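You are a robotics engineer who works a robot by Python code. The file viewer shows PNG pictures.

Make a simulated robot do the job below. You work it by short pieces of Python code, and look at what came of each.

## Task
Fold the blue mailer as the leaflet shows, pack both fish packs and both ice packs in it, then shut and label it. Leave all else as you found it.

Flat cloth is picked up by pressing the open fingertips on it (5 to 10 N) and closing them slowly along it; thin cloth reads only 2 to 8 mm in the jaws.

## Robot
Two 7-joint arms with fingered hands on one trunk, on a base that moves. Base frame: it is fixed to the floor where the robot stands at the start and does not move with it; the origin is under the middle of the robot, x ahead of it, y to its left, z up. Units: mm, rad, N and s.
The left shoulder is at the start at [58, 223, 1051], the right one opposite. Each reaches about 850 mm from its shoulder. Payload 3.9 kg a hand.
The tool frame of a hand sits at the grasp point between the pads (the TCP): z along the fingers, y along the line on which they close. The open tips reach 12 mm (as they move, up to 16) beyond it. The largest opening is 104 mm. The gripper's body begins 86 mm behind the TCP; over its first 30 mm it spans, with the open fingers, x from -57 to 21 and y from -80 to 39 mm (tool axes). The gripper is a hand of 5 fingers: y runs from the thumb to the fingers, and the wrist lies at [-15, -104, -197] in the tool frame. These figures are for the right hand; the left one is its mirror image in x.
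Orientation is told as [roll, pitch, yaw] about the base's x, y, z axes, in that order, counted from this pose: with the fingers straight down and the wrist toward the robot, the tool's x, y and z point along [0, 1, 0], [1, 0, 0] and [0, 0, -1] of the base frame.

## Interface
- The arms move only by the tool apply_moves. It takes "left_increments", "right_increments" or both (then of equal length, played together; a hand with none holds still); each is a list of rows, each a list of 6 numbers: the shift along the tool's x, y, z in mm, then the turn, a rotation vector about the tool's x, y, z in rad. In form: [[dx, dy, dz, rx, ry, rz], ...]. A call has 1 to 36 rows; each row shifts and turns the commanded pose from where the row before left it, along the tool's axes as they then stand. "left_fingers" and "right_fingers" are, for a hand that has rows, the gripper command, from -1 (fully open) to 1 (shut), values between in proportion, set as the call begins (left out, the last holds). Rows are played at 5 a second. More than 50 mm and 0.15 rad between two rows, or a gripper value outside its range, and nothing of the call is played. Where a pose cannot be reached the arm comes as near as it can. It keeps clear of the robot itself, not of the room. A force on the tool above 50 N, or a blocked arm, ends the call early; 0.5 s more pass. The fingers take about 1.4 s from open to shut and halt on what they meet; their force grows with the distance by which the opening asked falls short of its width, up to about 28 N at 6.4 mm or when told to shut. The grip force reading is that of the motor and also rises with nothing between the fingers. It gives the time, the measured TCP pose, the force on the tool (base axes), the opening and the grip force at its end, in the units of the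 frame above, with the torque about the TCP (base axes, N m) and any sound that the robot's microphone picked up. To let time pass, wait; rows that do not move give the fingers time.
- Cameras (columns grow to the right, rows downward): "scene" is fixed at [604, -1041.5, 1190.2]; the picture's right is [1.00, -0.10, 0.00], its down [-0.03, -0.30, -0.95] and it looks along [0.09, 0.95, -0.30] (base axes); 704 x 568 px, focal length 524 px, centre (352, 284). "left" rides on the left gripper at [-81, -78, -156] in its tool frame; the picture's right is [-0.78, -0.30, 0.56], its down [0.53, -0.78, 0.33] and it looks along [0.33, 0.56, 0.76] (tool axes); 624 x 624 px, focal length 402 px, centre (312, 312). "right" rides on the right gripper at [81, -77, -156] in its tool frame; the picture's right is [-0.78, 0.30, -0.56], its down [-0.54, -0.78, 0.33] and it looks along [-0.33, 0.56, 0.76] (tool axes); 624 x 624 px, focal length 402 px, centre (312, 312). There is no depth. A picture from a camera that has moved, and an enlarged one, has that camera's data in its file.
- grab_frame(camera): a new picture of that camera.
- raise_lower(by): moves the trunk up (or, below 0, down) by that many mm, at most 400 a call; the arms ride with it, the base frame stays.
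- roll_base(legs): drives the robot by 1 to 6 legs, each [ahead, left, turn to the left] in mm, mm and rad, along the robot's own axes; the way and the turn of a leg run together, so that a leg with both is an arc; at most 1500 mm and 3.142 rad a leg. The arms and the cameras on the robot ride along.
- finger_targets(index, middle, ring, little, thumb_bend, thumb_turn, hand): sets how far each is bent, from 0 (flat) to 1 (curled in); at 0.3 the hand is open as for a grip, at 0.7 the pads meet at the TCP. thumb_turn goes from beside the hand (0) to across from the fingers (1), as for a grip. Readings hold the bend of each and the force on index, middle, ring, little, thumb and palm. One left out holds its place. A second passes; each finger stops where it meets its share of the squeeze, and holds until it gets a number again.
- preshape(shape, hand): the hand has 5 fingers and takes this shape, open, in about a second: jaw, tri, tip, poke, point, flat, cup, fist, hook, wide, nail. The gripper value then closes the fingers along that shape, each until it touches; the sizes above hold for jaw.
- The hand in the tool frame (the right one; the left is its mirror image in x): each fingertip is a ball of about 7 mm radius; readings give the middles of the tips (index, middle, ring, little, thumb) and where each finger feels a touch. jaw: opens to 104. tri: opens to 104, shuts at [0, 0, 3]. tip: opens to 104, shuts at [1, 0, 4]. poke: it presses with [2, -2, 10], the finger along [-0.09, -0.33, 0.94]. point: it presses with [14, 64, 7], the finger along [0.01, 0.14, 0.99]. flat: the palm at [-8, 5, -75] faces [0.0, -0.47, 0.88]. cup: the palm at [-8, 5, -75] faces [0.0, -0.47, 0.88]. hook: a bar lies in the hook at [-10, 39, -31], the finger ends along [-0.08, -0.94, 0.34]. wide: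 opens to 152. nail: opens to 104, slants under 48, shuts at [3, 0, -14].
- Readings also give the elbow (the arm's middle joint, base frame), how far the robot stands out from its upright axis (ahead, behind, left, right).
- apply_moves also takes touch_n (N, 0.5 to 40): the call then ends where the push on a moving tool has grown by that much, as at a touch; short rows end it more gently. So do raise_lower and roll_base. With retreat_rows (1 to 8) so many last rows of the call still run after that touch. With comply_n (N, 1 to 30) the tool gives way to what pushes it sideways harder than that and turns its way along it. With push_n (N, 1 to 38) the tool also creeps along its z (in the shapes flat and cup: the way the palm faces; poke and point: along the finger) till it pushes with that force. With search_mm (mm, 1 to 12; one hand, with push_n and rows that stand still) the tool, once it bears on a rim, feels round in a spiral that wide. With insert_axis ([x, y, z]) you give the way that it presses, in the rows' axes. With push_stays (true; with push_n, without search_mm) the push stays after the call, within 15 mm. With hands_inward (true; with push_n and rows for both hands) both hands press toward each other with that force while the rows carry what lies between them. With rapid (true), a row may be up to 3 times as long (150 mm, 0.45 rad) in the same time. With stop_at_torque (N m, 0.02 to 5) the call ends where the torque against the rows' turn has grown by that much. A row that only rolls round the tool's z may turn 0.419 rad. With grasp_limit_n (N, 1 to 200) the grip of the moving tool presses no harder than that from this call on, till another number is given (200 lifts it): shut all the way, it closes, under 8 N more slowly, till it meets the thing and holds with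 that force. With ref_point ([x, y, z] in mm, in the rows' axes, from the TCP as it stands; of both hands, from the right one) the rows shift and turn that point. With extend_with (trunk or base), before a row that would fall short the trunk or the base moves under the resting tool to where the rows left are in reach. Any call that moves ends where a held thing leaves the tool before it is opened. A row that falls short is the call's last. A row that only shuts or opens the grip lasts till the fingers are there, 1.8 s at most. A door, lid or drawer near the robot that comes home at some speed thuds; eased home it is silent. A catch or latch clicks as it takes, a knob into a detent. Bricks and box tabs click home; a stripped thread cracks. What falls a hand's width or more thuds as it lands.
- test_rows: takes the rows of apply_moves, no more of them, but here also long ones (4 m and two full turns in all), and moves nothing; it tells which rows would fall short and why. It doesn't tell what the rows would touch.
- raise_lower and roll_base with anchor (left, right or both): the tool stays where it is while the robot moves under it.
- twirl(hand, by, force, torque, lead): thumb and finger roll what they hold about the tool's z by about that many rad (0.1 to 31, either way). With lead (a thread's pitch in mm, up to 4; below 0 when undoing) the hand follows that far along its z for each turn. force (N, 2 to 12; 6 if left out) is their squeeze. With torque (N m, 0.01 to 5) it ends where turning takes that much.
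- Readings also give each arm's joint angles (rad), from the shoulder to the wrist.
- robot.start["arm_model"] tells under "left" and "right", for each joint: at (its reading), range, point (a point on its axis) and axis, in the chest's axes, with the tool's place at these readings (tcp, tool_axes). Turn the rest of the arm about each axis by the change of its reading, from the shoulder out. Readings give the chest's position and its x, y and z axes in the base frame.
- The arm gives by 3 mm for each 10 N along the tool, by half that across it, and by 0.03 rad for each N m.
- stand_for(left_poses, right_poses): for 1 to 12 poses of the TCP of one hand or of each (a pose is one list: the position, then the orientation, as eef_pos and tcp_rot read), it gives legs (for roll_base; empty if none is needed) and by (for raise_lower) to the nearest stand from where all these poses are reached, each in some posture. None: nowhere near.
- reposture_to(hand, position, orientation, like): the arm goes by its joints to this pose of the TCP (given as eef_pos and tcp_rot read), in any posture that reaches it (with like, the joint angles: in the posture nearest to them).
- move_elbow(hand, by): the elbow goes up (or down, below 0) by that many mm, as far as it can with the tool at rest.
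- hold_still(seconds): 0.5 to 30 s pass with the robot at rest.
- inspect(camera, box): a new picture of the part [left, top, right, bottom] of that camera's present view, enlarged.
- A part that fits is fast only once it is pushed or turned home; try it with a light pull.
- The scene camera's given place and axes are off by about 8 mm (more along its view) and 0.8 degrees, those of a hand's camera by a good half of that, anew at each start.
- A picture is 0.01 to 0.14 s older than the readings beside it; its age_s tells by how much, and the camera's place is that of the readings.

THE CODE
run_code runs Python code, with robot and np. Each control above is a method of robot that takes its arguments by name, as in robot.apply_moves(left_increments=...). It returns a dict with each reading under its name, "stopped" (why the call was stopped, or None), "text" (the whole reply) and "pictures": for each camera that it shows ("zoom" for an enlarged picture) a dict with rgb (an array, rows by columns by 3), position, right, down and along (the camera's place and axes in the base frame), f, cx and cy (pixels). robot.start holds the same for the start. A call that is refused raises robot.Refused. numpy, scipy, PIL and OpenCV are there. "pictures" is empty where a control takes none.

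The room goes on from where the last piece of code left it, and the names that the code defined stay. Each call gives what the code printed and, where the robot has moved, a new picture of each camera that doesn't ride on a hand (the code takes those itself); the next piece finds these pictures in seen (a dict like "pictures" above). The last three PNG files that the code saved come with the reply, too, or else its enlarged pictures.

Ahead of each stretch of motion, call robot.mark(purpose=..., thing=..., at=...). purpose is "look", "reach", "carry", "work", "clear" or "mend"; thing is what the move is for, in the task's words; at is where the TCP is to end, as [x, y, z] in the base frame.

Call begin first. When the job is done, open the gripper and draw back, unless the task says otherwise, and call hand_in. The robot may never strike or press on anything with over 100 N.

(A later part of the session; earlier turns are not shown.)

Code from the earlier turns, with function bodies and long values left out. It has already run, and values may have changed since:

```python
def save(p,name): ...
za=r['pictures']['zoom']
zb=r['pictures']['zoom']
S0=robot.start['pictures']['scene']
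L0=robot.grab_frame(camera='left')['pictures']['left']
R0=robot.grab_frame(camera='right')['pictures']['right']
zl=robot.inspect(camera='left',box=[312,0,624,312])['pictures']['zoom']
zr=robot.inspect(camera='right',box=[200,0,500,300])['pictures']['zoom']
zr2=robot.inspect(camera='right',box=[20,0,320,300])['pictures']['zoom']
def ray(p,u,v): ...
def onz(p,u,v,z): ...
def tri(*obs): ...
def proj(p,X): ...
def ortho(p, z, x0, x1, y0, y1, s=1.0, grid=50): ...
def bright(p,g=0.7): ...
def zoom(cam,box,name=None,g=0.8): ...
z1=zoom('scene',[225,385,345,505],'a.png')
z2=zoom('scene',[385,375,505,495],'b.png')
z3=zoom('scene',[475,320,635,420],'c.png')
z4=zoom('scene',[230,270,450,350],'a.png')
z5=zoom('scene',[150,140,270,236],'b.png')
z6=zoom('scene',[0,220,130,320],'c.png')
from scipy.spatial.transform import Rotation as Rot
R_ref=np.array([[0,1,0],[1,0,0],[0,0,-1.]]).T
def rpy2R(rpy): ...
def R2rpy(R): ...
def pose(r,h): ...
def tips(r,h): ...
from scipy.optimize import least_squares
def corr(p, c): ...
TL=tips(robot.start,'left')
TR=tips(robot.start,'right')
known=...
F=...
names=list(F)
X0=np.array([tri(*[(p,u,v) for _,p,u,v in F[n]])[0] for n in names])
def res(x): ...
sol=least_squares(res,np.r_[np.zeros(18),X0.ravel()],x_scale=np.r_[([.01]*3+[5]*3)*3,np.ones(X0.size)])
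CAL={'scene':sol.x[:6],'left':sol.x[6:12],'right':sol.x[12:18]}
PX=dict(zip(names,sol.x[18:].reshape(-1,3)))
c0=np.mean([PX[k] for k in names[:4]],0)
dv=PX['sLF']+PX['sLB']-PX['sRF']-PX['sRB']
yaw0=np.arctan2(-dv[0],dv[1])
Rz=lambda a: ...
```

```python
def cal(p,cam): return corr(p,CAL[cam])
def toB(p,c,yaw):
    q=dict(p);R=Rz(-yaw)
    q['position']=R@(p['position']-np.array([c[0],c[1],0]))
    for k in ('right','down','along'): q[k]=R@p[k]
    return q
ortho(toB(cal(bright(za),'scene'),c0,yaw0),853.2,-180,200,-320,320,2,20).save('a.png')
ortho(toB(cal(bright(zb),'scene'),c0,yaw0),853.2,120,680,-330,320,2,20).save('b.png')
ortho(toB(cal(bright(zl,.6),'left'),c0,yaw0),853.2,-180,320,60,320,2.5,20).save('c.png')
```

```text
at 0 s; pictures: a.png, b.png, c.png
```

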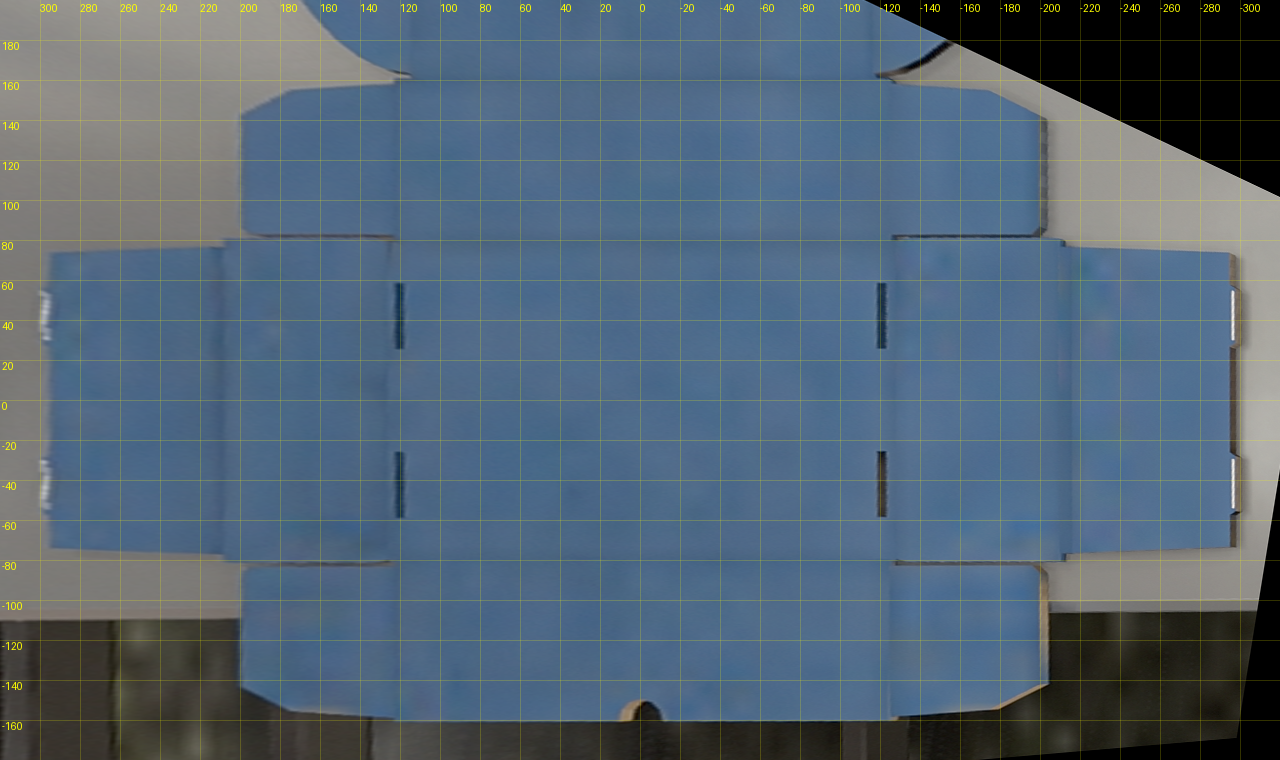

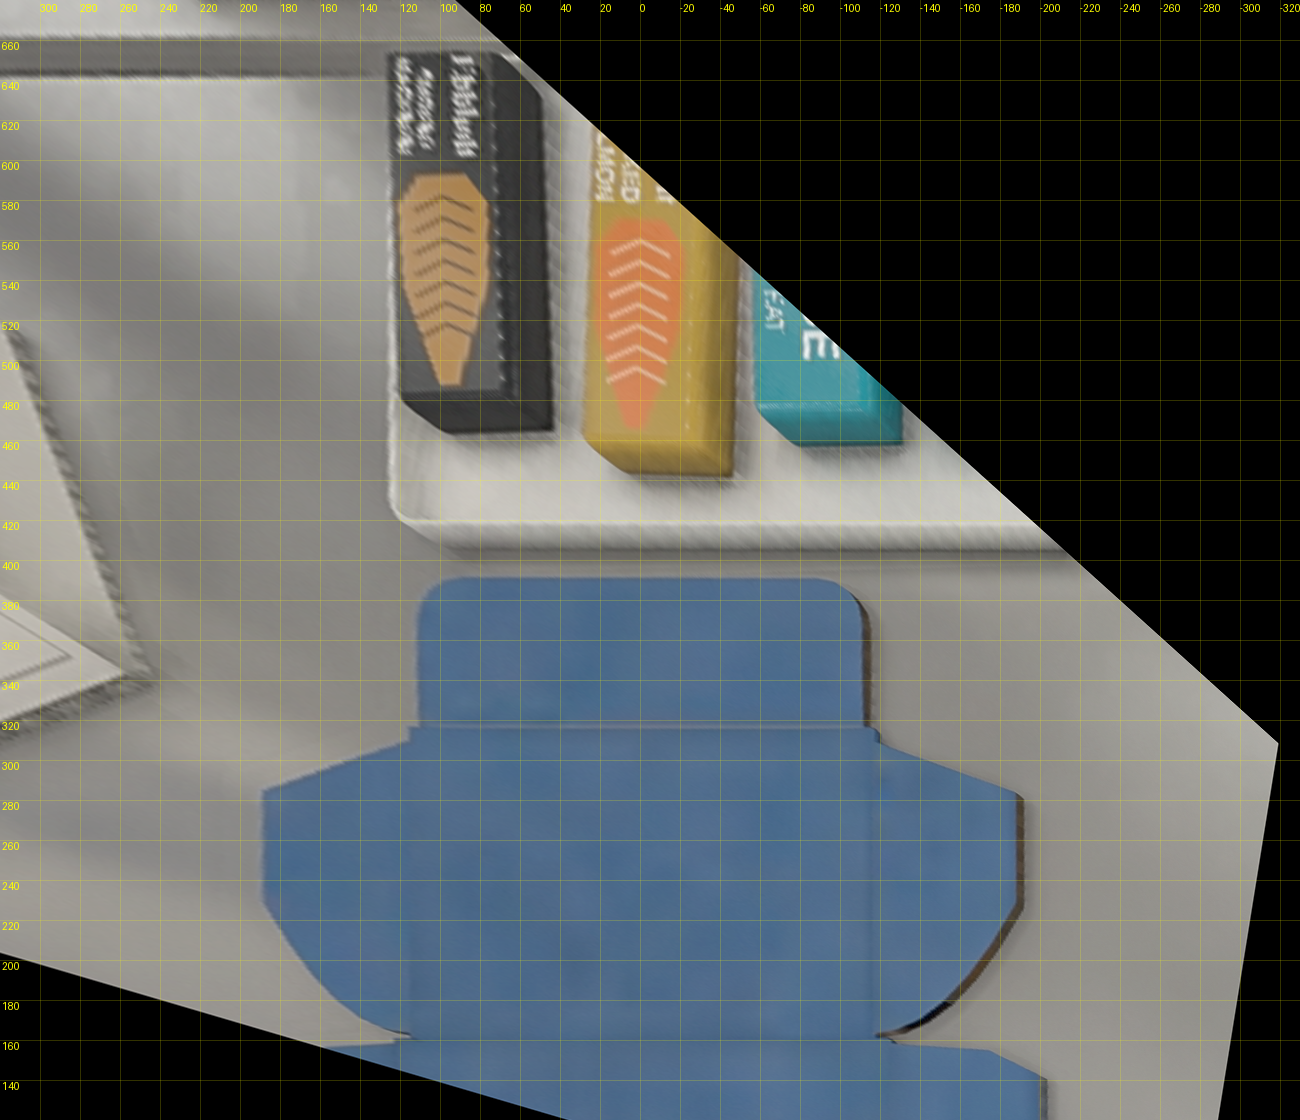

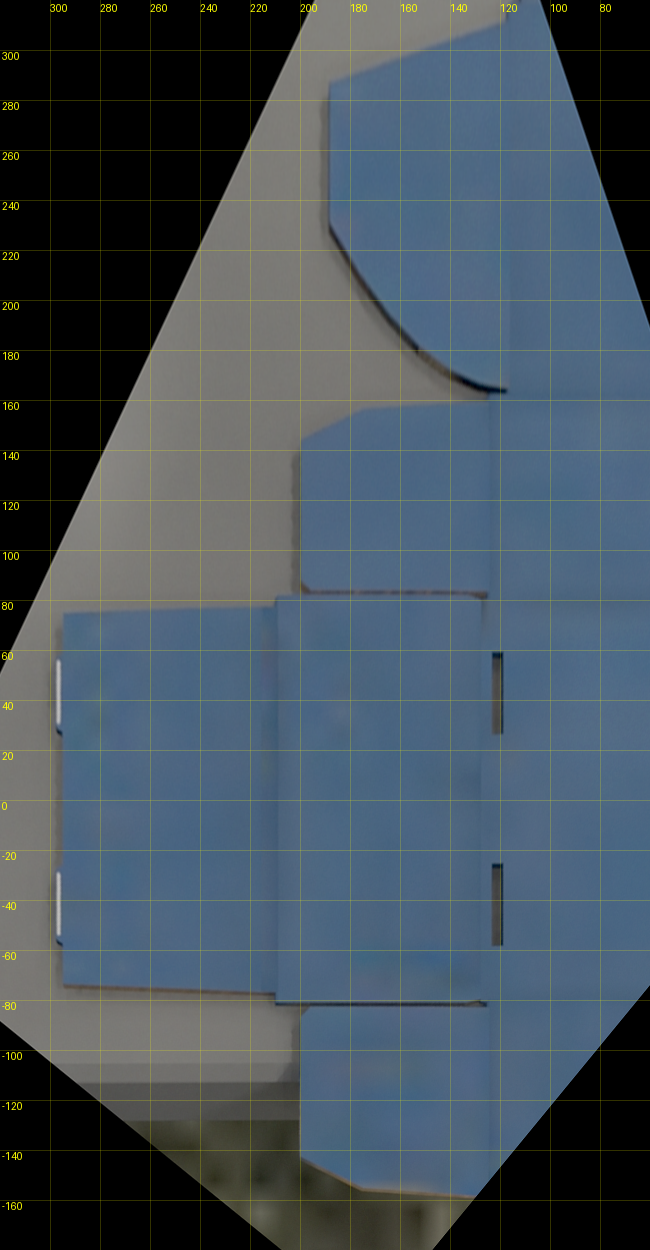

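```python
zt=zoom('scene',[230,430,400,568],'a.png')
ortho(toB(cal(bright(S0),'scene'),c0,yaw0),850.2,-200,700,-420,800,1,50).save('b.png')
zleg=zoom('right',[190,280,400,490],'c.png',0.6)
AM=robot.start['arm_model']
def fk(h,q,full=False):
    m=AM[h];T=np.eye(4);pts=[];axs=[]
    for i in range(7):
        a=np.array(m['axis'][i]);a/=np.linalg.norm(a);p=np.array(m['point'][i])
        pts.append(T[:3,:3]@p+T[:3,3]);axs.append(T[:3,:3]@a)
        R=Rot.from_rotvec(a*(q[i]-m['at'][i])).as_matrix();A=np.eye(4);A[:3,:3]=R;A[:3,3]=p-R@p;T=T@A
    P=T[:3,:3]@np.array(m['tcp'])+T[:3,3];R=T[:3,:3]@np.array(m['tool_axes']).T
    return (P,R,np.array(pts),np.array(axs)) if full else (P,R)
for h in ('left','right'):
    P,R,pts,axs=fk(h,robot.start[h+'_joint angles'],True)
    print(h,((pts-P)@R).round(0).tolist(),(axs[-1]@R).round(3))
r=robot.stand_for(right_poses=[[1210,-480,880,0,-0.3,0.075],[1210,-240,880,0,-0.3,0.075],[680,-400,900,0,0,0.075]]);print(r['text'])
```

```text
left [[186.0, -377.0, -44.0], [255.0, -377.0, -44.0], [272.0, -280.0, -54.0], [292.0, -53.0, -84.0], [201.0, -56.0, -124.0], [15.0, -104.0, -197.0], [15.0, -71.0, -153.0]] [ 0.    -0.602 -0.799]
right [[238.0, -256.0, -63.0], [169.0, -256.0, -62.0], [75.0, -264.0, -34.0], [-149.0, -271.0, 18.0], [-118.0, -212.0, -55.0], [-15.0, -104.0, -197.0], [-15.0, -71.0, -153.0]] [-0.     0.602  0.799]
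legs: [[525.0, 0.0, 0.0], [0.0, 0.0, 0.262]]
by: 200.0
at 0 s; pictures: scene, a.png, b.png, c.png
```

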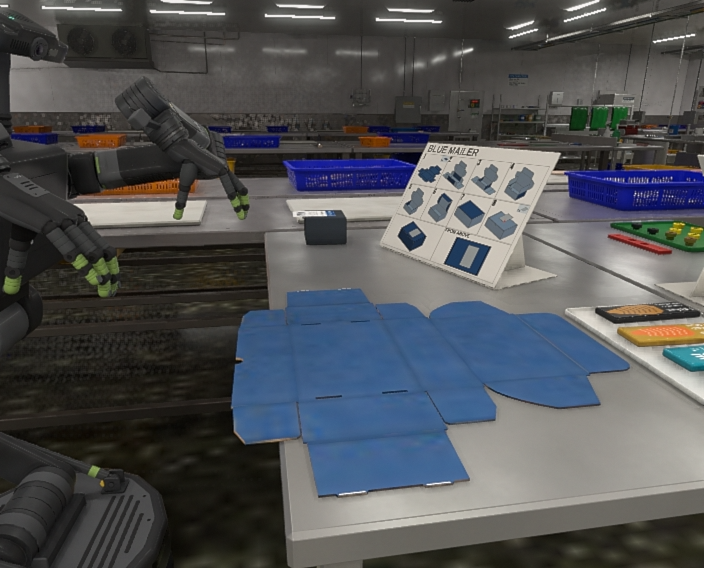

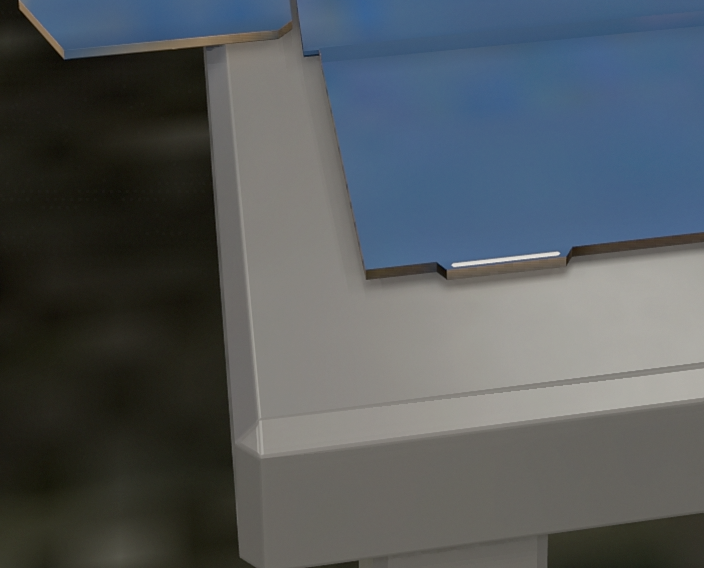

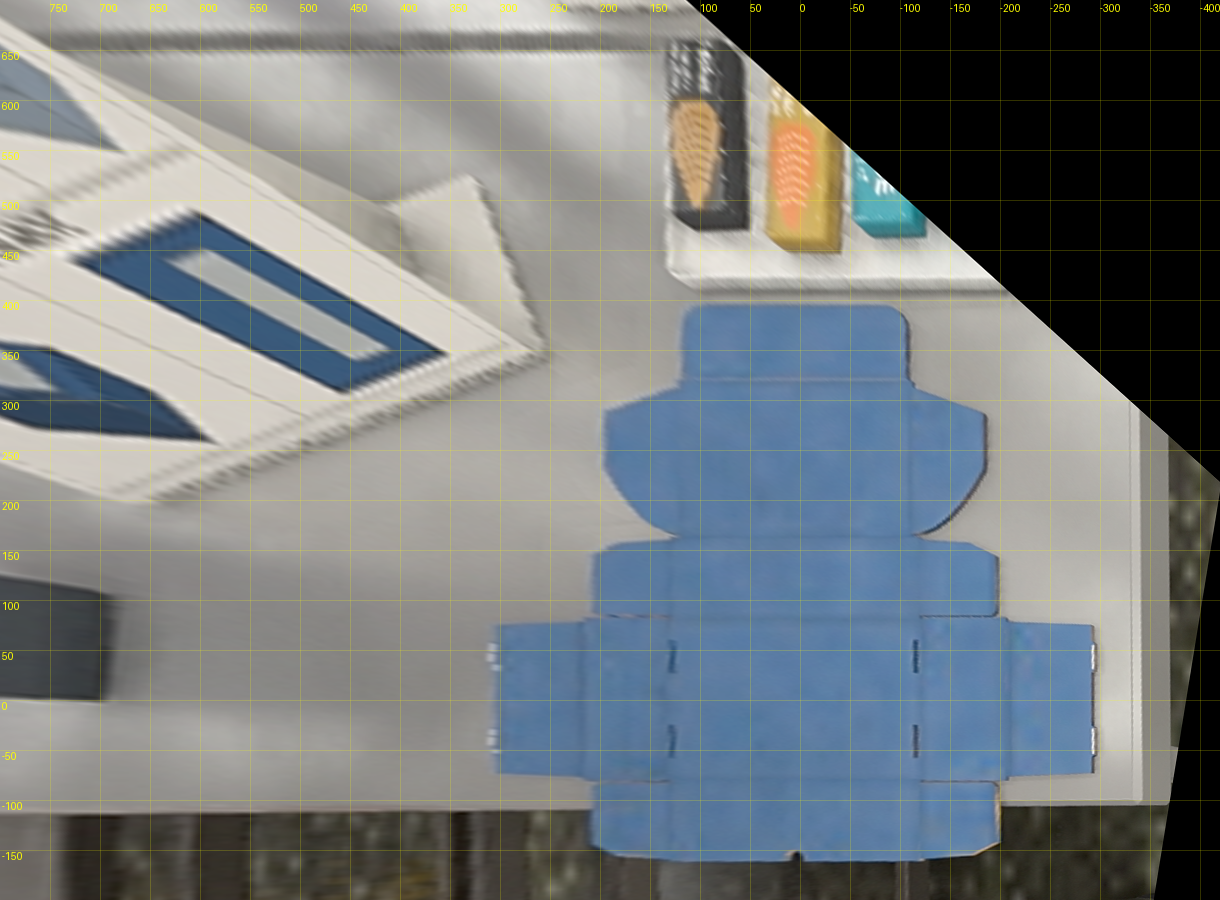

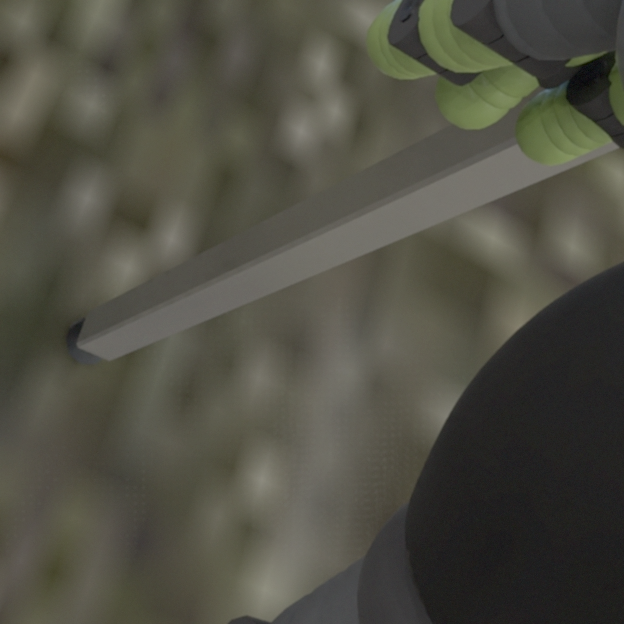

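```python
Rx=lambda a:Rot.from_euler('x',a).as_matrix()
Ry=lambda a:Rot.from_euler('y',a).as_matrix()
D=np.deg2rad
def ori(roll=0,pitch=0,yaw=0): return rpy2R(D([roll,pitch,yaw]))
LIM=np.array(AM['left']['range'])
def ik(h,P,R,q0,it=80,pref=None):
    q=np.array(q0,float); mid=LIM.mean(1); half=(LIM[:,1]-LIM[:,0])/2
    for k in range(it):
        p,r,pts,axs=fk(h,q,True)
        e=np.r_[(P-p)/300,Rot.from_matrix(R@r.T).as_rotvec()]
        J=np.vstack([np.cross(axs,p-pts).T/300,axs.T])
        Ji=J.T@np.linalg.inv(J@J.T+1e-3*np.eye(6))
        g=-0.15*((q-mid)/half)**5 if k<it-10 else np.zeros(7)
        dq=Ji@e+(np.eye(7)-Ji@J)@g
        n=np.abs(dq).max()
        if n>0.3:dq*=0.3/n
        q=np.clip(q+dq,LIM[:,0],LIM[:,1])
        if n<1e-4:break
    p,r,pts,axs=fk(h,q,True)
    return q,np.linalg.norm(P-p),np.linalg.norm(Rot.from_matrix(R@r.T).as_rotvec()),pts
def margin(q): return np.minimum(q-LIM[:,0],LIM[:,1]-q).min()
qn={'right':[0.5,0.7,0.3,1.7,1.0,-1.0,0.3],'left':[0.5,0.7,-0.3,1.7,1.0,-1.0,0.3]}
qs={h:robot.start[h+'_joint angles'] for h in ('left','right')}
tests=[('L hold','left',[-10,200,10],ori(0,0,-90)),('L hold2','left',[-10,-40,10],ori(0,0,-90)),
('R front0','right',[-240,100,0],ori(0,-28,0)),('R front1','right',[-150,100,60],ori(0,-28,0)),
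('R back0','right',[140,-270,0],ori(0,-28,90)),('R back1','right',[40,-270,60],ori(0,-28,90)),
('R wall','right',[0,-150,40],ori(0,0,90)),('R wall up','right',[0,-220,140],ori(0,-20,90)),('R hold','right',[0,-40,10],ori(0,0,90)),
('L wall','left',[0,130,40],ori(0,0,-90)),('L under','left',[-200,280,0],ori(0,-28,-20))]
for dist in (430,500,570):
  for hz,pit in ((1057,.168),(1157,.168),(1257,.168)):
    C=np.array([20,0,hz]);RC=Ry(pit);o=[]
    for n,h,p,R in tests:
        P=np.array(p,float)+[dist,0,853]
        q,e,er,pts=ik(h,RC.T@(P-C),RC.T@R,qs[h])
        o.append('%s:%.2f%s z%d'%(n,margin(q),'' if e<2 and er<.02 else '!!',(RC@pts[3]+C)[2]))
    print(dist,hz,' | '.join(o))
```

```text
430 1057 L hold:0.55 z991 | L hold2:0.65 z988 | R front0:0.00!! z1176 | R front1:0.00!! z1181 | R back0:0.00!! z1100 | R back1:0.42 z926 | R wall:0.31 z1154 | R wall up:0.15 z1123 | R hold:0.06 z1151 | L wall:0.57 z1001 | L under:0.00!! z1140
430 1157 L hold:0.60 z1057 | L hold2:0.70 z1028 | R front0:0.32 z874 | R front1:0.00!! z1215 | R back0:0.34 z1001 | R back1:0.46 z987 | R wall:0.15 z1226 | R wall up:0.14 z1205 | R hold:0.00!! z1211 | L wall:0.58 z1056 | L under:0.00!! z1215
430 1257 L hold:0.74 z1121 | L hold2:0.82 z1078 | R front0:0.40 z959 | R front1:0.00!! z1310 | R back0:0.23!! z1095 | R back1:0.47 z1052 | R wall:0.00!! z1299 | R wall up:0.64 z1087 | R hold:0.00!! z1306 | L wall:0.69 z1117 | L under:0.24 z1211
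500 1057 L hold:0.62 z991 | L hold2:0.76 z988 | R front0:0.00!! z1118 | R front1:0.00!! z1143 | R back0:0.00!! z1116 | R back1:0.00!! z1094 | R wall:0.17 z1143 | R wall up:0.13 z1125 | R hold:0.00!! z1127 | L wall:0.63 z1004 | L under:0.00!! z1116
500 1157 L hold:0.75 z1047 | L hold2:0.76 z1032 | R front0:0.00!! z1212 | R front1:0.00!! z1213 | R back0:0.25!! z1044 | R back1:0.38 z1006 | R wall:0.03 z1209 | R wall up:0.07 z1201 | R hold:0.00!! z1211 | L wall:0.75 z1053 | L under:0.00!! z1194
500 1257 L hold:0.87 z1105 | L hold2:0.72 z1083 | R front0:0.37 z938 | R front1:0.00!! z1310 | R back0:0.34!! z1100 | R back1:0.38 z1073 | R wall:0.00!! z1305 | R wall up:0.57 z1093 | R hold:0.00!! z1308 | L wall:0.88 z1108 | L under:0.27 z1202
570 1057 L hold:0.54 z997 | L hold2:0.64 z994 | R front0:0.00!! z1116 | R front1:0.00!! z1118 | R back0:0.00!! z1123 | R back1:0.00!! z1110 | R wall:0.04 z1123 | R wall up:0.03 z1114 | R hold:0.00!! z1116 | L wall:0.56 z1011 | L under:0.00!! z1097
570 1157 L hold:0.66 z1046 | L hold2:0.63 z1040 | R front0:0.00!! z1211 | R front1:0.00!! z1213 | R back0:0.00!! z1223 | R back1:0.00!! z1208 | R wall:0.00!! z1210 | R wall up:0.00!! z1202 | R hold:0.00!! z1212 | L wall:0.67 z1057 | L under:0.09 z1158
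570 1257 L hold:0.75 z1101 | L hold2:0.56 z1094 | R front0:0.00!! z1308 | R front1:0.00!! z1310 | R back0:0.09!! z1134 | R back1:0.27!! z1121 | R wall:0.00!! z1308 | R wall up:0.00!! z1302 | R hold:0.00!! z1309 | L wall:0.77 z1109 | L under:0.36 z1182
at 0 s; pictures: none, as the robot has not moved
```

```python
def rodr(a,t):
    K=np.array([[0,-a[2],a[1]],[a[2],0,-a[0]],[-a[1],a[0],0]]);return np.eye(3)+np.sin(t)*K+(1-np.cos(t))*K@K
for h in AM:
    m=AM[h];m['A']=np.array(m['axis']);m['A']/=np.linalg.norm(m['A'],axis=1)[:,None];m['P']=np.array(m['point']);m['T']=np.array(m['tool_axes']).T
def fk(h,q,full=False):
    m=AM[h];R=np.eye(3);t=np.zeros(3);pts=np.zeros((7,3));axs=np.zeros((7,3))
    for i in range(7):
        p=m['P'][i];pts[i]=R@p+t;axs[i]=R@m['A'][i]
        R=R@rodr(m['A'][i],q[i]-m['at'][i]);t=pts[i]-R@p
    P=R@np.array(m['tcp'])+t;Rr=R@m['T']
    return (P,Rr,pts,axs) if full else (P,Rr)
rng=np.random.default_rng(0)
def best(h,P,R,C,RC,n=6):
    b=None
    for k in range(n):
        q0=np.array([0.6,0.6,0.0,1.6,0.5,-1.0,0.0])+rng.normal(0,1,7)*[.3,.3,.4,.2,1.2,.2,1.2]
        q,e,er,pts=ik(h,RC.T@(P-C),RC.T@R,np.clip(q0,LIM[:,0],LIM[:,1]),40)
        if e<2 and er<.02 and q[5]<0 and (b is None or margin(q)>margin(b[0])): b=(q,RC@pts[3]+C)
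    return b
np.set_printoptions(suppress=True,linewidth=200)
for dist,hz in ((450,1200),(520,1200),(450,1100)):
    C=np.array([20,0,hz]);RC=Ry(.168);print(dist,hz)
    for n,h,p,R in tests:
        b=best(h,np.array(p,float)+[dist,0,853],R,C,RC)
        print('  ',n,None if b is None else (round(margin(b[0]),2),b[0].round(2),b[1].round(0)))
```

```text
450 1200
   L hold (np.float64(0.72), array([ 0.87,  0.91, -0.82,  1.79,  1.61, -1.28, -0.96]), array([ 206.,  475., 1040.]))
   L hold2 (np.float64(0.82), array([ 1.47,  0.44, -1.64,  1.69,  1.54, -0.81, -0.4 ]), array([ 352.,  345., 1110.]))
   R front0 (np.float64(0.37), array([-0.22, -0.03, -1.4 ,  1.99, -1.46, -1.44,  1.11]), array([ -63., -192.,  891.]))
   R front1 (np.float64(0.26), array([ 0.09, -0.14, -1.33,  2.1 , -1.17, -1.6 ,  0.87]), array([  39., -157.,  873.]))
   R back0 (np.float64(0.09), array([ 1.3 ,  0.37,  0.2 ,  0.13,  1.  , -1.8 , -2.01]), array([ 342., -342., 1082.]))
   R back1 (np.float64(0.47), array([ 0.79,  0.86, -0.47,  1.29,  2.08, -1.53, -1.46]), array([ 202., -462., 1025.]))
   R wall (np.float64(0.7), array([ 1.13,  0.88, -1.09,  1.81,  1.67, -1.18, -0.83]), array([ 246., -463., 1076.]))
   R wall up (np.float64(0.66), array([ 1.05,  1.11, -0.83,  1.72,  2.2 , -1.26, -1.17]), array([ 190., -508., 1105.]))
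   R hold (np.float64(0.76), array([ 1.16,  0.62, -1.22,  1.75,  1.47, -1.09, -0.61]), array([ 295., -395., 1049.]))
   L wall (np.float64(0.66), array([ 0.95,  0.74, -0.83,  1.82,  1.5 , -1.35, -0.76]), array([ 247.,  434., 1024.]))
   L under (np.float64(0.07), array([-0.89,  0.19,  0.52,  2.44,  1.45, -0.61, -1.05]), array([-212.,  296., 1022.]))
520 1200
   L hold (np.float64(0.79), array([ 1.17,  0.83, -1.12,  1.48,  1.76, -1.22, -1.1 ]), array([ 261.,  453., 1073.]))
   L hold2 (np.float64(0.67), array([ 1.15,  0.27, -1.08,  1.38,  1.34, -1.22, -0.69]), array([ 330.,  294., 1023.]))
   R front0 (np.float64(0.33), array([-0.06, -0.07, -1.29,  1.99, -1.27, -1.42,  1.03]), array([  -9., -180.,  876.]))
   R front1 (np.float64(0.24), array([ 0.24, -0.16, -1.18,  2.03, -0.99, -1.55,  0.85]), array([  90., -152.,  875.]))
   R back0 None
   R back1 (np.float64(0.39), array([ 1.09,  0.7 , -0.68,  0.87,  2.07, -1.61, -1.6 ]), array([ 274., -424., 1052.]))
   R wall (np.float64(0.69), array([ 1.15,  0.7 , -0.98,  1.5 ,  1.64, -1.32, -0.97]), array([ 282., -419., 1059.]))
   R wall up (np.float64(0.59), array([ 1.16,  0.89, -0.8 ,  1.41,  2.1 , -1.41, -1.21]), array([ 248., -466., 1087.]))
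   R hold (np.float64(0.68), array([ 1.06,  0.41, -0.91,  1.44,  1.37, -1.33, -0.83]), array([ 305., -336., 1011.]))
   L wall (np.float64(0.7), array([ 1.16,  0.66, -1.01,  1.5 ,  1.61, -1.3 , -0.92]), array([ 291.,  411., 1056.]))
   L under (np.float64(0.12), array([-0.47,  0.02,  0.57,  2.39,  1.16, -0.98, -0.87]), array([-123.,  243.,  921.]))
450 1100
   L hold (np.float64(0.49), array([ 0.96,  0.88, -0.64,  1.87,  1.67, -1.52, -0.8 ]), array([225., 470., 953.]))
   L hold2 (np.float64(0.73), array([ 1.31,  0.39, -1.13,  1.78,  1.42, -1.28, -0.33]), array([344., 332., 971.]))
   R front0 (np.float64(0.22), array([-0.27, -0.18, -1.5 ,  2.18, -1.53, -1.51,  0.78]), array([ -76., -142.,  806.]))
   R front1 (np.float64(0.02), array([ 0.07, -0.38, -1.34,  2.22, -1.26, -1.69,  0.52]), array([ 35., -82., 798.]))
   R back0 (np.float64(0.28), array([ 1.22,  0.6 , -0.56,  0.7 ,  1.92, -1.73, -1.57]), array([ 308., -397.,  973.]))
   R back1 (np.float64(0.42), array([ 0.92,  0.91, -0.44,  1.4 ,  2.14, -1.59, -1.24]), array([ 214., -476.,  957.]))
   R wall (np.float64(0.6), array([ 1.23,  0.86, -0.9 ,  1.87,  1.73, -1.4 , -0.68]), array([ 262., -458.,  995.]))
   R wall up (np.float64(0.48), array([ 1.08,  0.97, -0.48,  1.72,  2.1 , -1.53, -0.87]), array([ 222., -486.,  991.]))
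   R hold (np.float64(0.68), array([ 1.29,  0.61, -1.09,  1.84,  1.56, -1.27, -0.48]), array([ 313., -395.,  983.]))
   L wall (np.float64(0.6), array([ 1.23,  0.79, -0.91,  1.87,  1.69, -1.41, -0.62]), array([275., 447., 988.]))
   L under None
at 0 s; pictures: none, as the robot has not moved
```

```python
Sc=cal(S0,'scene')
for z in (200,300,400): print(z,onz(Sc,171,535,z).round(0),onz(Sc,115,476,z).round(0))
T0=np.array([c0[0],c0[1],853.2]);RT=Rz(yaw0)
def T2W(p): return T0+RT@np.array(p,float)
def W2T(p): return RT.T@(np.array(p,float)-T0)
print('leg foot',W2T(onz(cal(zleg,'right'),85,342,0)))
for u,v in ((260,420),(262,457),(237,441),(263,567)): print(W2T(onz(cal(zt,'scene'),u,v,850.2)).round(0))
tipoff=np.array([14,105,-25.])
def tp(tip,R,off=tipoff): return np.array(tip,float)-R@off
for ur,vr,hz in ((-490,-230,1200),(-490,-200,1150)):
    C=np.array([20,0,hz]);RC=Ry(.168);print(ur,vr,hz)
    m=np.array([-1,1,1])
    tt=[('L hold','left',[0,20,10],ori(0,0,-90)),('L hold2','left',[0,-220,10],ori(0,0,-90))]
    for n,t,R in (('front0',[-138,-80,-14],ori(0,-28,35)),('front1',[-55,-80,58],ori(0,-20,35)),('back0',[140,-348,-14],ori(0,-28,90)),('back1',[60,-348,58],ori(0,-28,90)),('side0',[0,-420,-14],ori(0,-35,90)),('ear',[-30,-350,50],ori(0,0,90))):
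        tt.append((n,'right',tp(t,R),R))
    R=ori(0,-28,-45);tt.append(('L under','left',tp([-115,30,-14],R,tipoff*m),R))
    for n,h,p,R in tt:
        b=best(h,np.array(p,float)+[-ur,-vr,853],R,C,RC)
        print('  ',n,None if b is None else (round(float(margin(b[0])),2),b[0].round(2),b[1].round(0)))
```

```text
200 [266.  40. 200.] [ 55. 280. 200.]
300 [301. -69. 300.] [111. 147. 300.]
400 [ 336. -178.  400.] [168.  14. 400.]
leg foot [ -60.47400111 -293.26925228 -853.2       ]
[ -99. -333.   -3.]
[ -99. -342.   -3.]
[-104. -337.   -3.]
[-101. -370.   -3.]
-490 -230 1200
   L hold (0.71, array([ 1.04,  0.92, -0.96,  1.52,  1.76, -1.29, -1.18]), array([ 228.,  476., 1067.]))
   L hold2 (0.74, array([ 1.07,  0.4 , -1.  ,  1.55,  1.34, -1.27, -0.69]), array([ 306.,  338., 1010.]))
   front0 (0.5, array([-0.11,  0.22, -0.96,  2.02, -0.66, -0.64,  0.61]), array([ -20., -276.,  880.]))
   front1 (0.36, array([ 0.45,  0.26, -1.13,  2.16, -0.19, -1.21,  0.66]), array([ 157., -289.,  889.]))
   back0 None
   back1 (0.51, array([ 0.99,  0.54, -0.63,  0.84,  1.94, -1.5 , -1.65]), array([ 279., -379., 1010.]))
   side0 (0.34, array([ 0.86,  0.54, -0.49,  0.55,  1.96, -1.67, -2.01]), array([ 255., -380.,  985.]))
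   ear (0.58, array([ 0.87,  0.84, -0.69,  1.64,  1.61, -1.43, -1.06]), array([ 218., -457., 1032.]))
   L under (0.68, array([-0.28,  0.28,  0.59,  1.84,  1.57, -1.28, -1.41]), array([-60., 327., 905.]))
-490 -200 1150
   L hold (0.51, array([ 0.97,  0.81, -0.69,  1.61,  1.62, -1.5 , -1.01]), array([239., 452., 990.]))
   L hold2 (0.83, array([ 1.41,  0.43, -1.38,  1.56,  1.6 , -1.06, -0.55]), array([ 350.,  344., 1050.]))
   front0 (0.29, array([-0.46, -0.05, -0.62,  2.23, -0.11, -0.6 , -0.3 ]), array([-119., -193.,  869.]))
   front1 (0.19, array([ 0.45,  0.27, -1.01,  2.32, -0.08, -1.35,  0.54]), array([ 159., -294.,  841.]))
   back0 None
   back1 (0.43, array([ 1.02,  0.61, -0.57,  0.91,  1.94, -1.57, -1.56]), array([ 276., -399.,  976.]))
   side0 (0.27, array([ 0.83,  0.61, -0.37,  0.71,  1.93, -1.74, -1.87]), array([ 240., -404.,  942.]))
   ear (0.52, array([ 0.97,  0.94, -0.7 ,  1.65,  1.73, -1.48, -1.06]), array([ 217., -478., 1015.]))
   L under (0.46, array([-0.59,  0.76,  0.34,  2.05,  1.9 , -0.69, -1.32]), array([-87., 456., 961.]))
at 0 s; pictures: none, as the robot has not moved
```

```python
from scipy.spatial.transform import Slerp
from scipy.interpolate import CubicSpline, PchipInterpolator
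ST={'r':robot.start}
def upd(r):
    if 'left_eef_pos' in r or 'right_eef_pos' in r:
        q=dict(ST['r']);q.update(r);ST['r']=q
    return r
def cur(h): return pose(ST['r'],h)
def rv(R): return Rot.from_matrix(R).as_rotvec()
def dense(wps,off=np.zeros(3),n=40):
    # smooth curve through waypoints (P,R); the point 'off' (tool frame) follows the curve
    Ps=np.array([p+R@off for p,R in wps]);Rs=[R for p,R in wps]
    d=np.array([max(np.linalg.norm(Ps[i+1]-Ps[i]),200*np.linalg.norm(rv(Rs[i+1]@Rs[i].T)),1e-3) for i in range(len(wps)-1)])
    s=np.r_[0,np.cumsum(d)];t=np.linspace(0,s[-1],n*len(wps))
    PP=PchipInterpolator(s,Ps)(t) if len(wps)>2 else Ps[0]+np.outer(t/s[-1],Ps[1]-Ps[0])
    RR=Slerp(s,Rot.from_matrix(Rs))(t).as_matrix()
    return PP-RR@off,RR
def sample(wps,v=40,w=0.13,off=np.zeros(3),n=None,ease=True):
    PP,RR=dense(wps,off)
    dr=(Rot.from_matrix(RR[1:])*Rot.from_matrix(RR[:-1]).inv()).magnitude()
    c=np.r_[0,np.cumsum(np.maximum(np.maximum(np.linalg.norm(np.diff(PP,axis=0),axis=1)/v,dr/w),1e-9))]
    N=n or max(1,int(np.ceil(c[-1]+(1.0 if ease and c[-1]>1.5 else 0))))
    wt=np.ones(N)
    if ease and N>2: wt[0]=wt[-1]=0.5
    t=np.cumsum(wt)/wt.sum()*c[-1]; t[-1]=c[-1]
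    P=np.stack([np.interp(t,c,PP[:,k]) for k in range(3)],1)
    R=Slerp(c,Rot.from_matrix(RR))(np.clip(t,0,c[-1])).as_matrix()
    return list(zip(P,R))
def torows(start,poses):
    p,R=start;o=[]
    for p2,R2 in poses:
        o.append([float(x) for x in np.r_[R.T@(p2-p),rv(R.T@R2)]]);p,R=p2,R2
    return o
def plan(left=None,right=None,v=40,w=0.13,off=None,ease=True):
    W={h:[cur(h)]+list(x) for h,x in (('left',left),('right',right)) if x is not None}
    off=off or {}
    N=max(len(sample(W[h],v,w,off.get(h,np.zeros(3)),None,ease)) for h in W)
    return {h:sample(W[h],v,w,off.get(h,np.zeros(3)),N,ease) for h in W}
def rowsof(pl): return {h+'_increments':torows(cur(h),pl[h]) for h in pl}
def test(pl):
    r=robot.test_rows(**{k:v[:36] for k,v in rowsof(pl).items()});print('TEST',len(list(pl.values())[0]),r['text'][:700])
def show(hs=('left','right')):
    r=ST['r']
    for h in hs:
        p,R=cur(h)
        print(h,'T',W2T(p).round(1),'rpy',np.rad2deg(R2rpy(RT.T@R)).round(1),'F',(RT.T@np.array(r[h+'_wrist_force'])).round(1),'w',r[h+'_gripper_width'],'ff',r[h+'_finger forces'],'q',np.round(r[h+'_joint angles'],2))
    print('t',r['clock'],'stopped:',r['stopped'])
def sounds(r):
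    for l in r['text'].split('\n'):
        if not any(l.startswith(k) for k in ('clock','left_','right_','trunk travel','robot x','stands out','chest')): print('  >',l[:300])
def run(pl,hold=0,**kw):
    rows=rowsof(pl)
    for k in rows: rows[k]+= [[0.]*6]*hold
    N=len(list(rows.values())[0]);nc=int(np.ceil(N/36));L=int(np.ceil(N/nc))
    for i in range(0,N,L):
        r=upd(robot.apply_moves(**{k:v[i:i+L] for k,v in rows.items()},**kw));sounds(r)
        if r['stopped']:break
    return r
def TP(p,roll=0,pitch=0,yaw=0,off=None):
    R=RT@ori(roll,pitch,yaw);P=T2W(p)
    return (P-R@off if off is not None else P,R)
def mark(purpose,thing,at): robot.mark(purpose=purpose,thing=thing,at=[float(x) for x in at])
Rc=cal(R0,'right')
print([proj(Rc,[604,-1041,z]).round(0) for z in (0,400,800)],proj(Rc,[220,-610,0]),proj(Rc,[500,-950,0]))
save(bright(R0,.5),'a.png')
```

```text
[array([322., 460.]), array([414., 452.]), array([585., 436.])] [138.13298388 545.64624913] [289.8175839  481.80904163]
at 0 s; pictures: a.png
```

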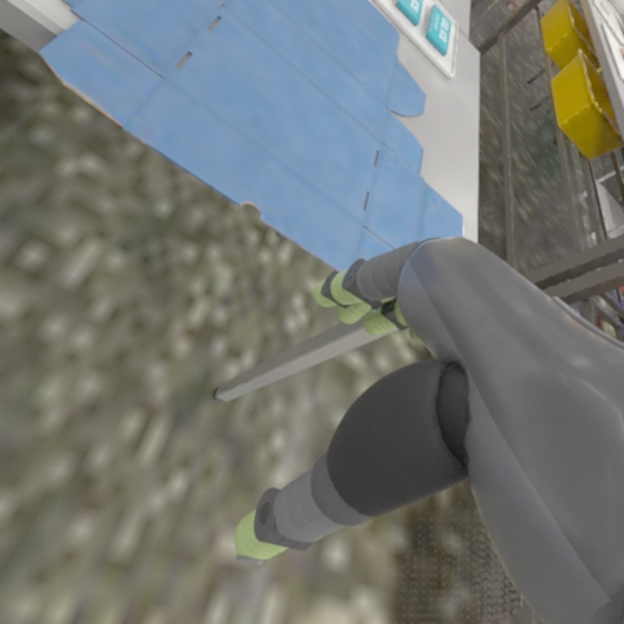

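```python
goal=T2W([-480,-235,0]);r=ST['r'];bx=np.array(r['robot x, y, heading']);print(goal,bx)
mark('reach','blue mailer',T2W([-45,-270,153]))
r=upd(robot.raise_lower(by=120,anchor='both'));sounds(r);show();print(r['chest position'],r['chest axes'],r['robot x, y, heading'])
bx=np.array(r['robot x, y, heading'])
d=Rz(-(bx[2]+yaw0)/2)@np.r_[goal[:2]-bx[:2],0]
r=upd(robot.roll_base(legs=[[float(d[0]),float(d[1]),float(yaw0-bx[2])]]));sounds(r);show();print(r['chest position'],r['chest axes'],r['robot x, y, heading'],r['stands out'],list(r['pictures']))
HIST=[]
def grab(cam,name=None,g=0.75):
    p=robot.grab_frame(camera=cam)['pictures'][cam];HIST.append((cam,ST['r']['clock'],p))
    if name: save(bright(p,g),name)
    return p
L1=grab('left','a.png');R1=grab('right','b.png')
```

```text
[ 208.94749367 -605.1111228   853.2       ] [ 2.4  1.7 -0. ]
left T [-211.9  316.8  152.4] rpy [ 0.1  0.1 -4.4] F [0.3 0.1 0. ] w 103.6 ff [0.1, 0.0, 0.0, 0.0, 0.0, 0.0] q [ 1.52  0.24 -1.41  1.92  0.89 -1.76  1.56]
right T [-358.5  -32.6  133.1] rpy [ 0.1  0.2 -4.2] F [ 0.4 -0.6 -0.3] w 103.8 ff [0.0, 0.0, 0.1, 0.0, 0.0, 0.0] q [-0.37  1.02  0.76  2.41  1.13 -1.54  0.41]
t 2.4 stopped: None
[-19.9, -2.0, 1180.1] [[0.9994, 0.0001, -0.0351], [0.0, 1.0, 0.0018], [0.0351, -0.0018, 0.9994]] [2.4, 1.7, -0.0]
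left T [ -45.3 -269.3  152.4] rpy [0.2 0.1 0.4] F [0.  0.6 0.1] w 103.6 ff [0.1, 0.0, 0.0, 0.1, 0.0, 0.0] q [ 1.52  0.24 -1.41  1.93  0.89 -1.76  1.56]
right T [-163.7 -628.   132.6] rpy [0.2 0.1 0.3] F [ 0.1 -0.4 -0.2] w 103.8 ff [0.1, 0.0, 0.0, 0.1, 0.0, 0.0] q [-0.36  1.03  0.75  2.41  1.13 -1.54  0.42]
t 6.2 stopped: None
[189.9, -613.2, 1180.5] [[0.9961, 0.0811, -0.0354], [-0.081, 0.9967, 0.0032], [0.0356, -0.0003, 0.9994]] [209.1, -606.4, 0.08] [511.0, 370.0, 338.0, 590.0] []
at 6 s; pictures: scene, a.png, b.png
```

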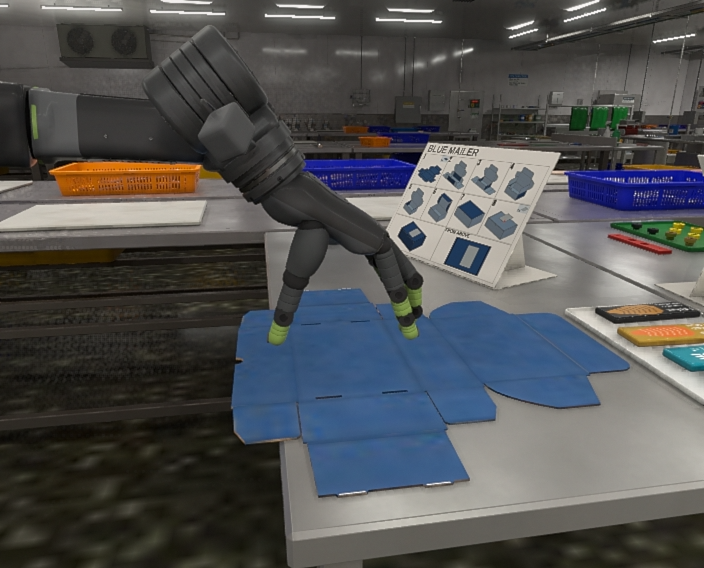

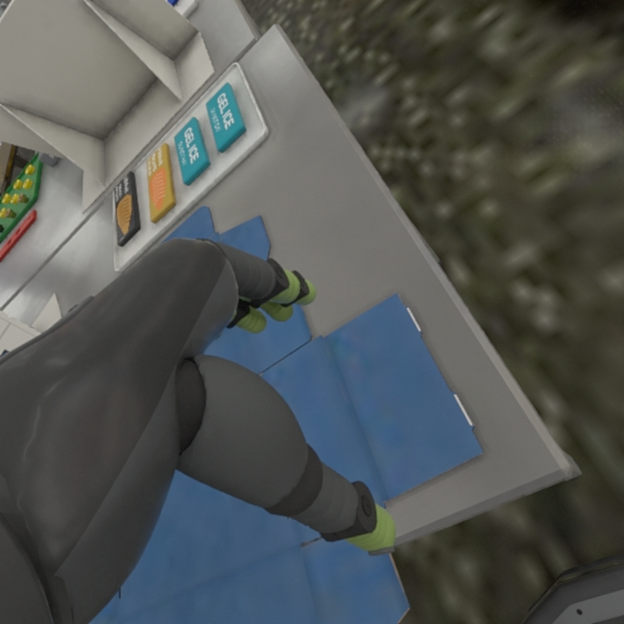

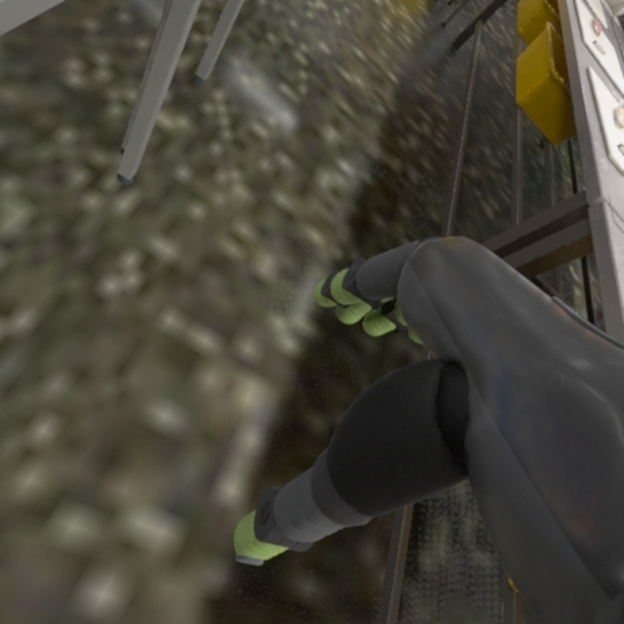

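```python
r1=ST['r']
z7=zoom('scene',[255,220,440,370],'a.png')
z8=zoom('left',[290,260,600,570],'b.png',.65)
z9=zoom('left',[90,50,310,270],'c.png',.75)
print([proj(cal(z7,'scene'),t).round(0) for t in tips(r1,'left')])
print([proj(cal(z8,'left'),PX[n]).round(0) for n in ('iRB','oRB')])
```

```text
[array([588., 419.]), array([572., 403.]), array([557., 359.]), array([532., 269.]), array([ 89., 437.])]
[array([220.,  69.]), array([ 66., 155.])]
at 6 s; pictures: a.png, b.png, c.png
```

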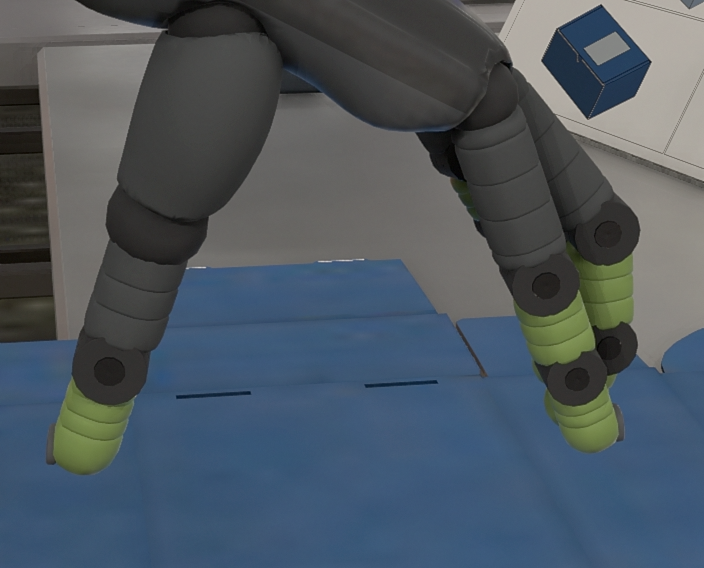

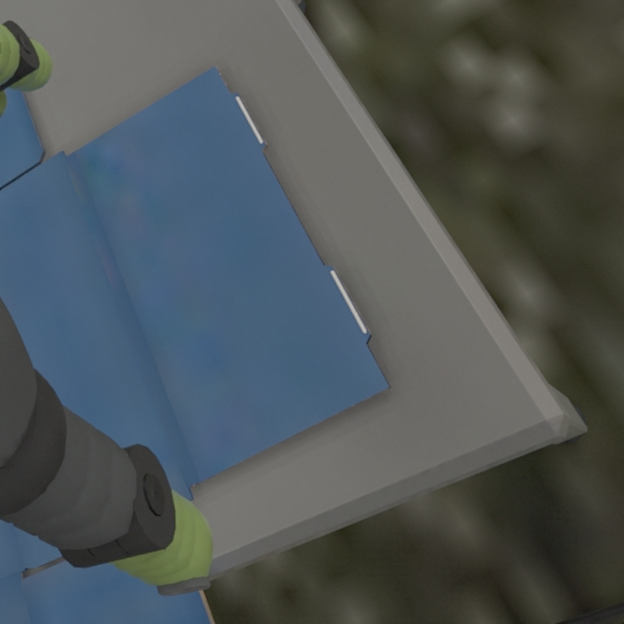

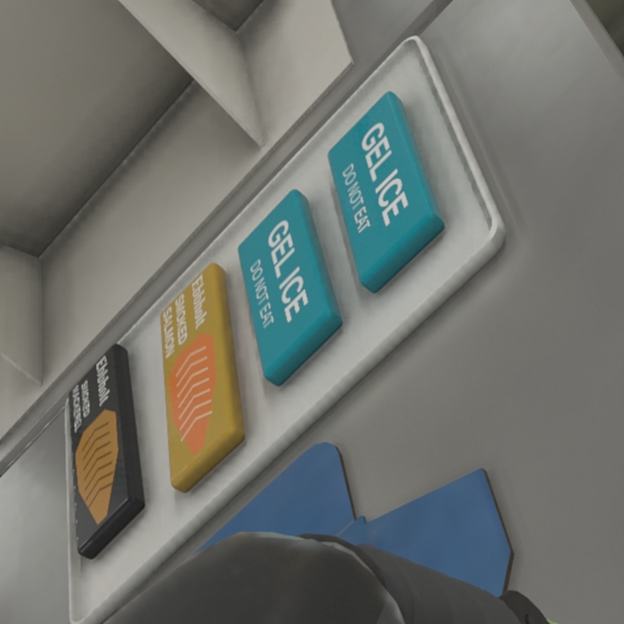

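```python
TL1=tips(r1,'left')
known+=[('s',z7,589,423,TL1[0]),('s',z7,88,440,TL1[4])]
F['iRB'].append(('l',z8,216,67));F['oRB'].append(('l',z8,63,152))
F['iRF']=[('s',z1,510,523),('l',z8,389,387)]
F['oRF']=[('s',z1,438,272),('l',z8,193,497)]
F['dR1'].append(('l',z9,483,468));F['dR2'].append(('l',z9,513,551))
F['tcorner']=[('s',zt,260,420),('l',z8,550,416)]
names=list(F);X0=np.array([tri(*[(p,u,v) for _,p,u,v in F[n]])[0] for n in names])
sol=least_squares(res,np.r_[np.zeros(18),X0.ravel()],x_scale=np.r_[([.01]*3+[5]*3)*3,np.ones(X0.size)])
CAL={'scene':sol.x[:6],'left':sol.x[6:12],'right':sol.x[12:18]}
print({k:v.round(4) for k,v in CAL.items()},sol.cost,len(sol.fun))
PX=dict(zip(names,sol.x[18:].reshape(-1,3)))
for n in names: print(n,W2T(PX[n]).round(1),end='; ')
mark('reach','front wall of the blue mailer',T2W([-220,-370,-20]))
r=upd(robot.preshape(shape='point',hand='right'));print(r['right_bend'],r['right_fingertips'])
r=upd(robot.finger_targets(hand='right',index=0.0));print(r['right_bend'],r['right_fingertips'])
R2=grab('right','a.png')
```

```text
{'scene': array([-0.006 , -0.0067, -0.0086,  7.9698, -0.7846,  8.0255]), 'left': array([ 0.004 , -0.0084, -0.0032, -5.6849, -0.0484,  0.458 ]), 'right': array([ 0.0054,  0.0037,  0.0019,  1.5784, -1.5236,  4.9522])} 18.94606909477306 164
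sRF [ -41.7 -119.1   -0.2]; sRB [  42.8 -118.7   -0.2]; sLF [-42.1 122.1  -0.2]; sLB [ 42.5 122.1  -0.3]; iLB [ 73.8 296.8  -1. ]; iLF [-74.  295.   -0.2]; oLB [ 81.8 211.6  -1.9]; oLF [-80.7 210.2  -0.6]; eLF1 [-143.3  200.1    0.6]; eLF2 [-155.8  175.8    0.7]; fL [-161.1  123.9   -0.5]; eLB1 [143.2 201.9  -0.3]; eLB2 [155.8 178.   -0.4]; iRB [  75.  -292.2   -0.5]; oRB [  81.9 -206.9   -1.2]; eRB1 [ 143.6 -197.2   -0.5]; eRB2 [ 155.  -174.2    0.9]; dR1 [ 285.6 -185.1   -0.3]; dR2 [ 230.2 -185.7   -0.4]; lidR0 [ 163.1 -116.2   -0.1]; lidL0 [164.4 119.6   0.2]; dL1 [285.2 192.5  -1.2]; dL2 [228.  190.1   0.6]; iRF [ -72.7 -292.6   -0.9]; oRF [ -80.2 -208.4   -0.6]; tcorner [ -98.7 -332.4   -2.1]; [0.26, 0.98, 0.98, 0.96, 1.0, 0.62] [[13.4, 63.1, 0.8], [-8.8, -8.3, -55.1], [-24.6, -9.1, -59.8], [-37.8, -9.9, -62.2], [19.7, 33.1, -26.6]]
[0.03, 1.0, 1.0, 1.0, 0.99, 0.86] [[11.1, 91.9, -19.4], [-9.6, -6.7, -57.3], [-24.8, -9.8, -63.3], [-36.7, -9.7, -67.0], [19.0, 29.5, -26.6]]
at 10 s; pictures: scene, a.png
```

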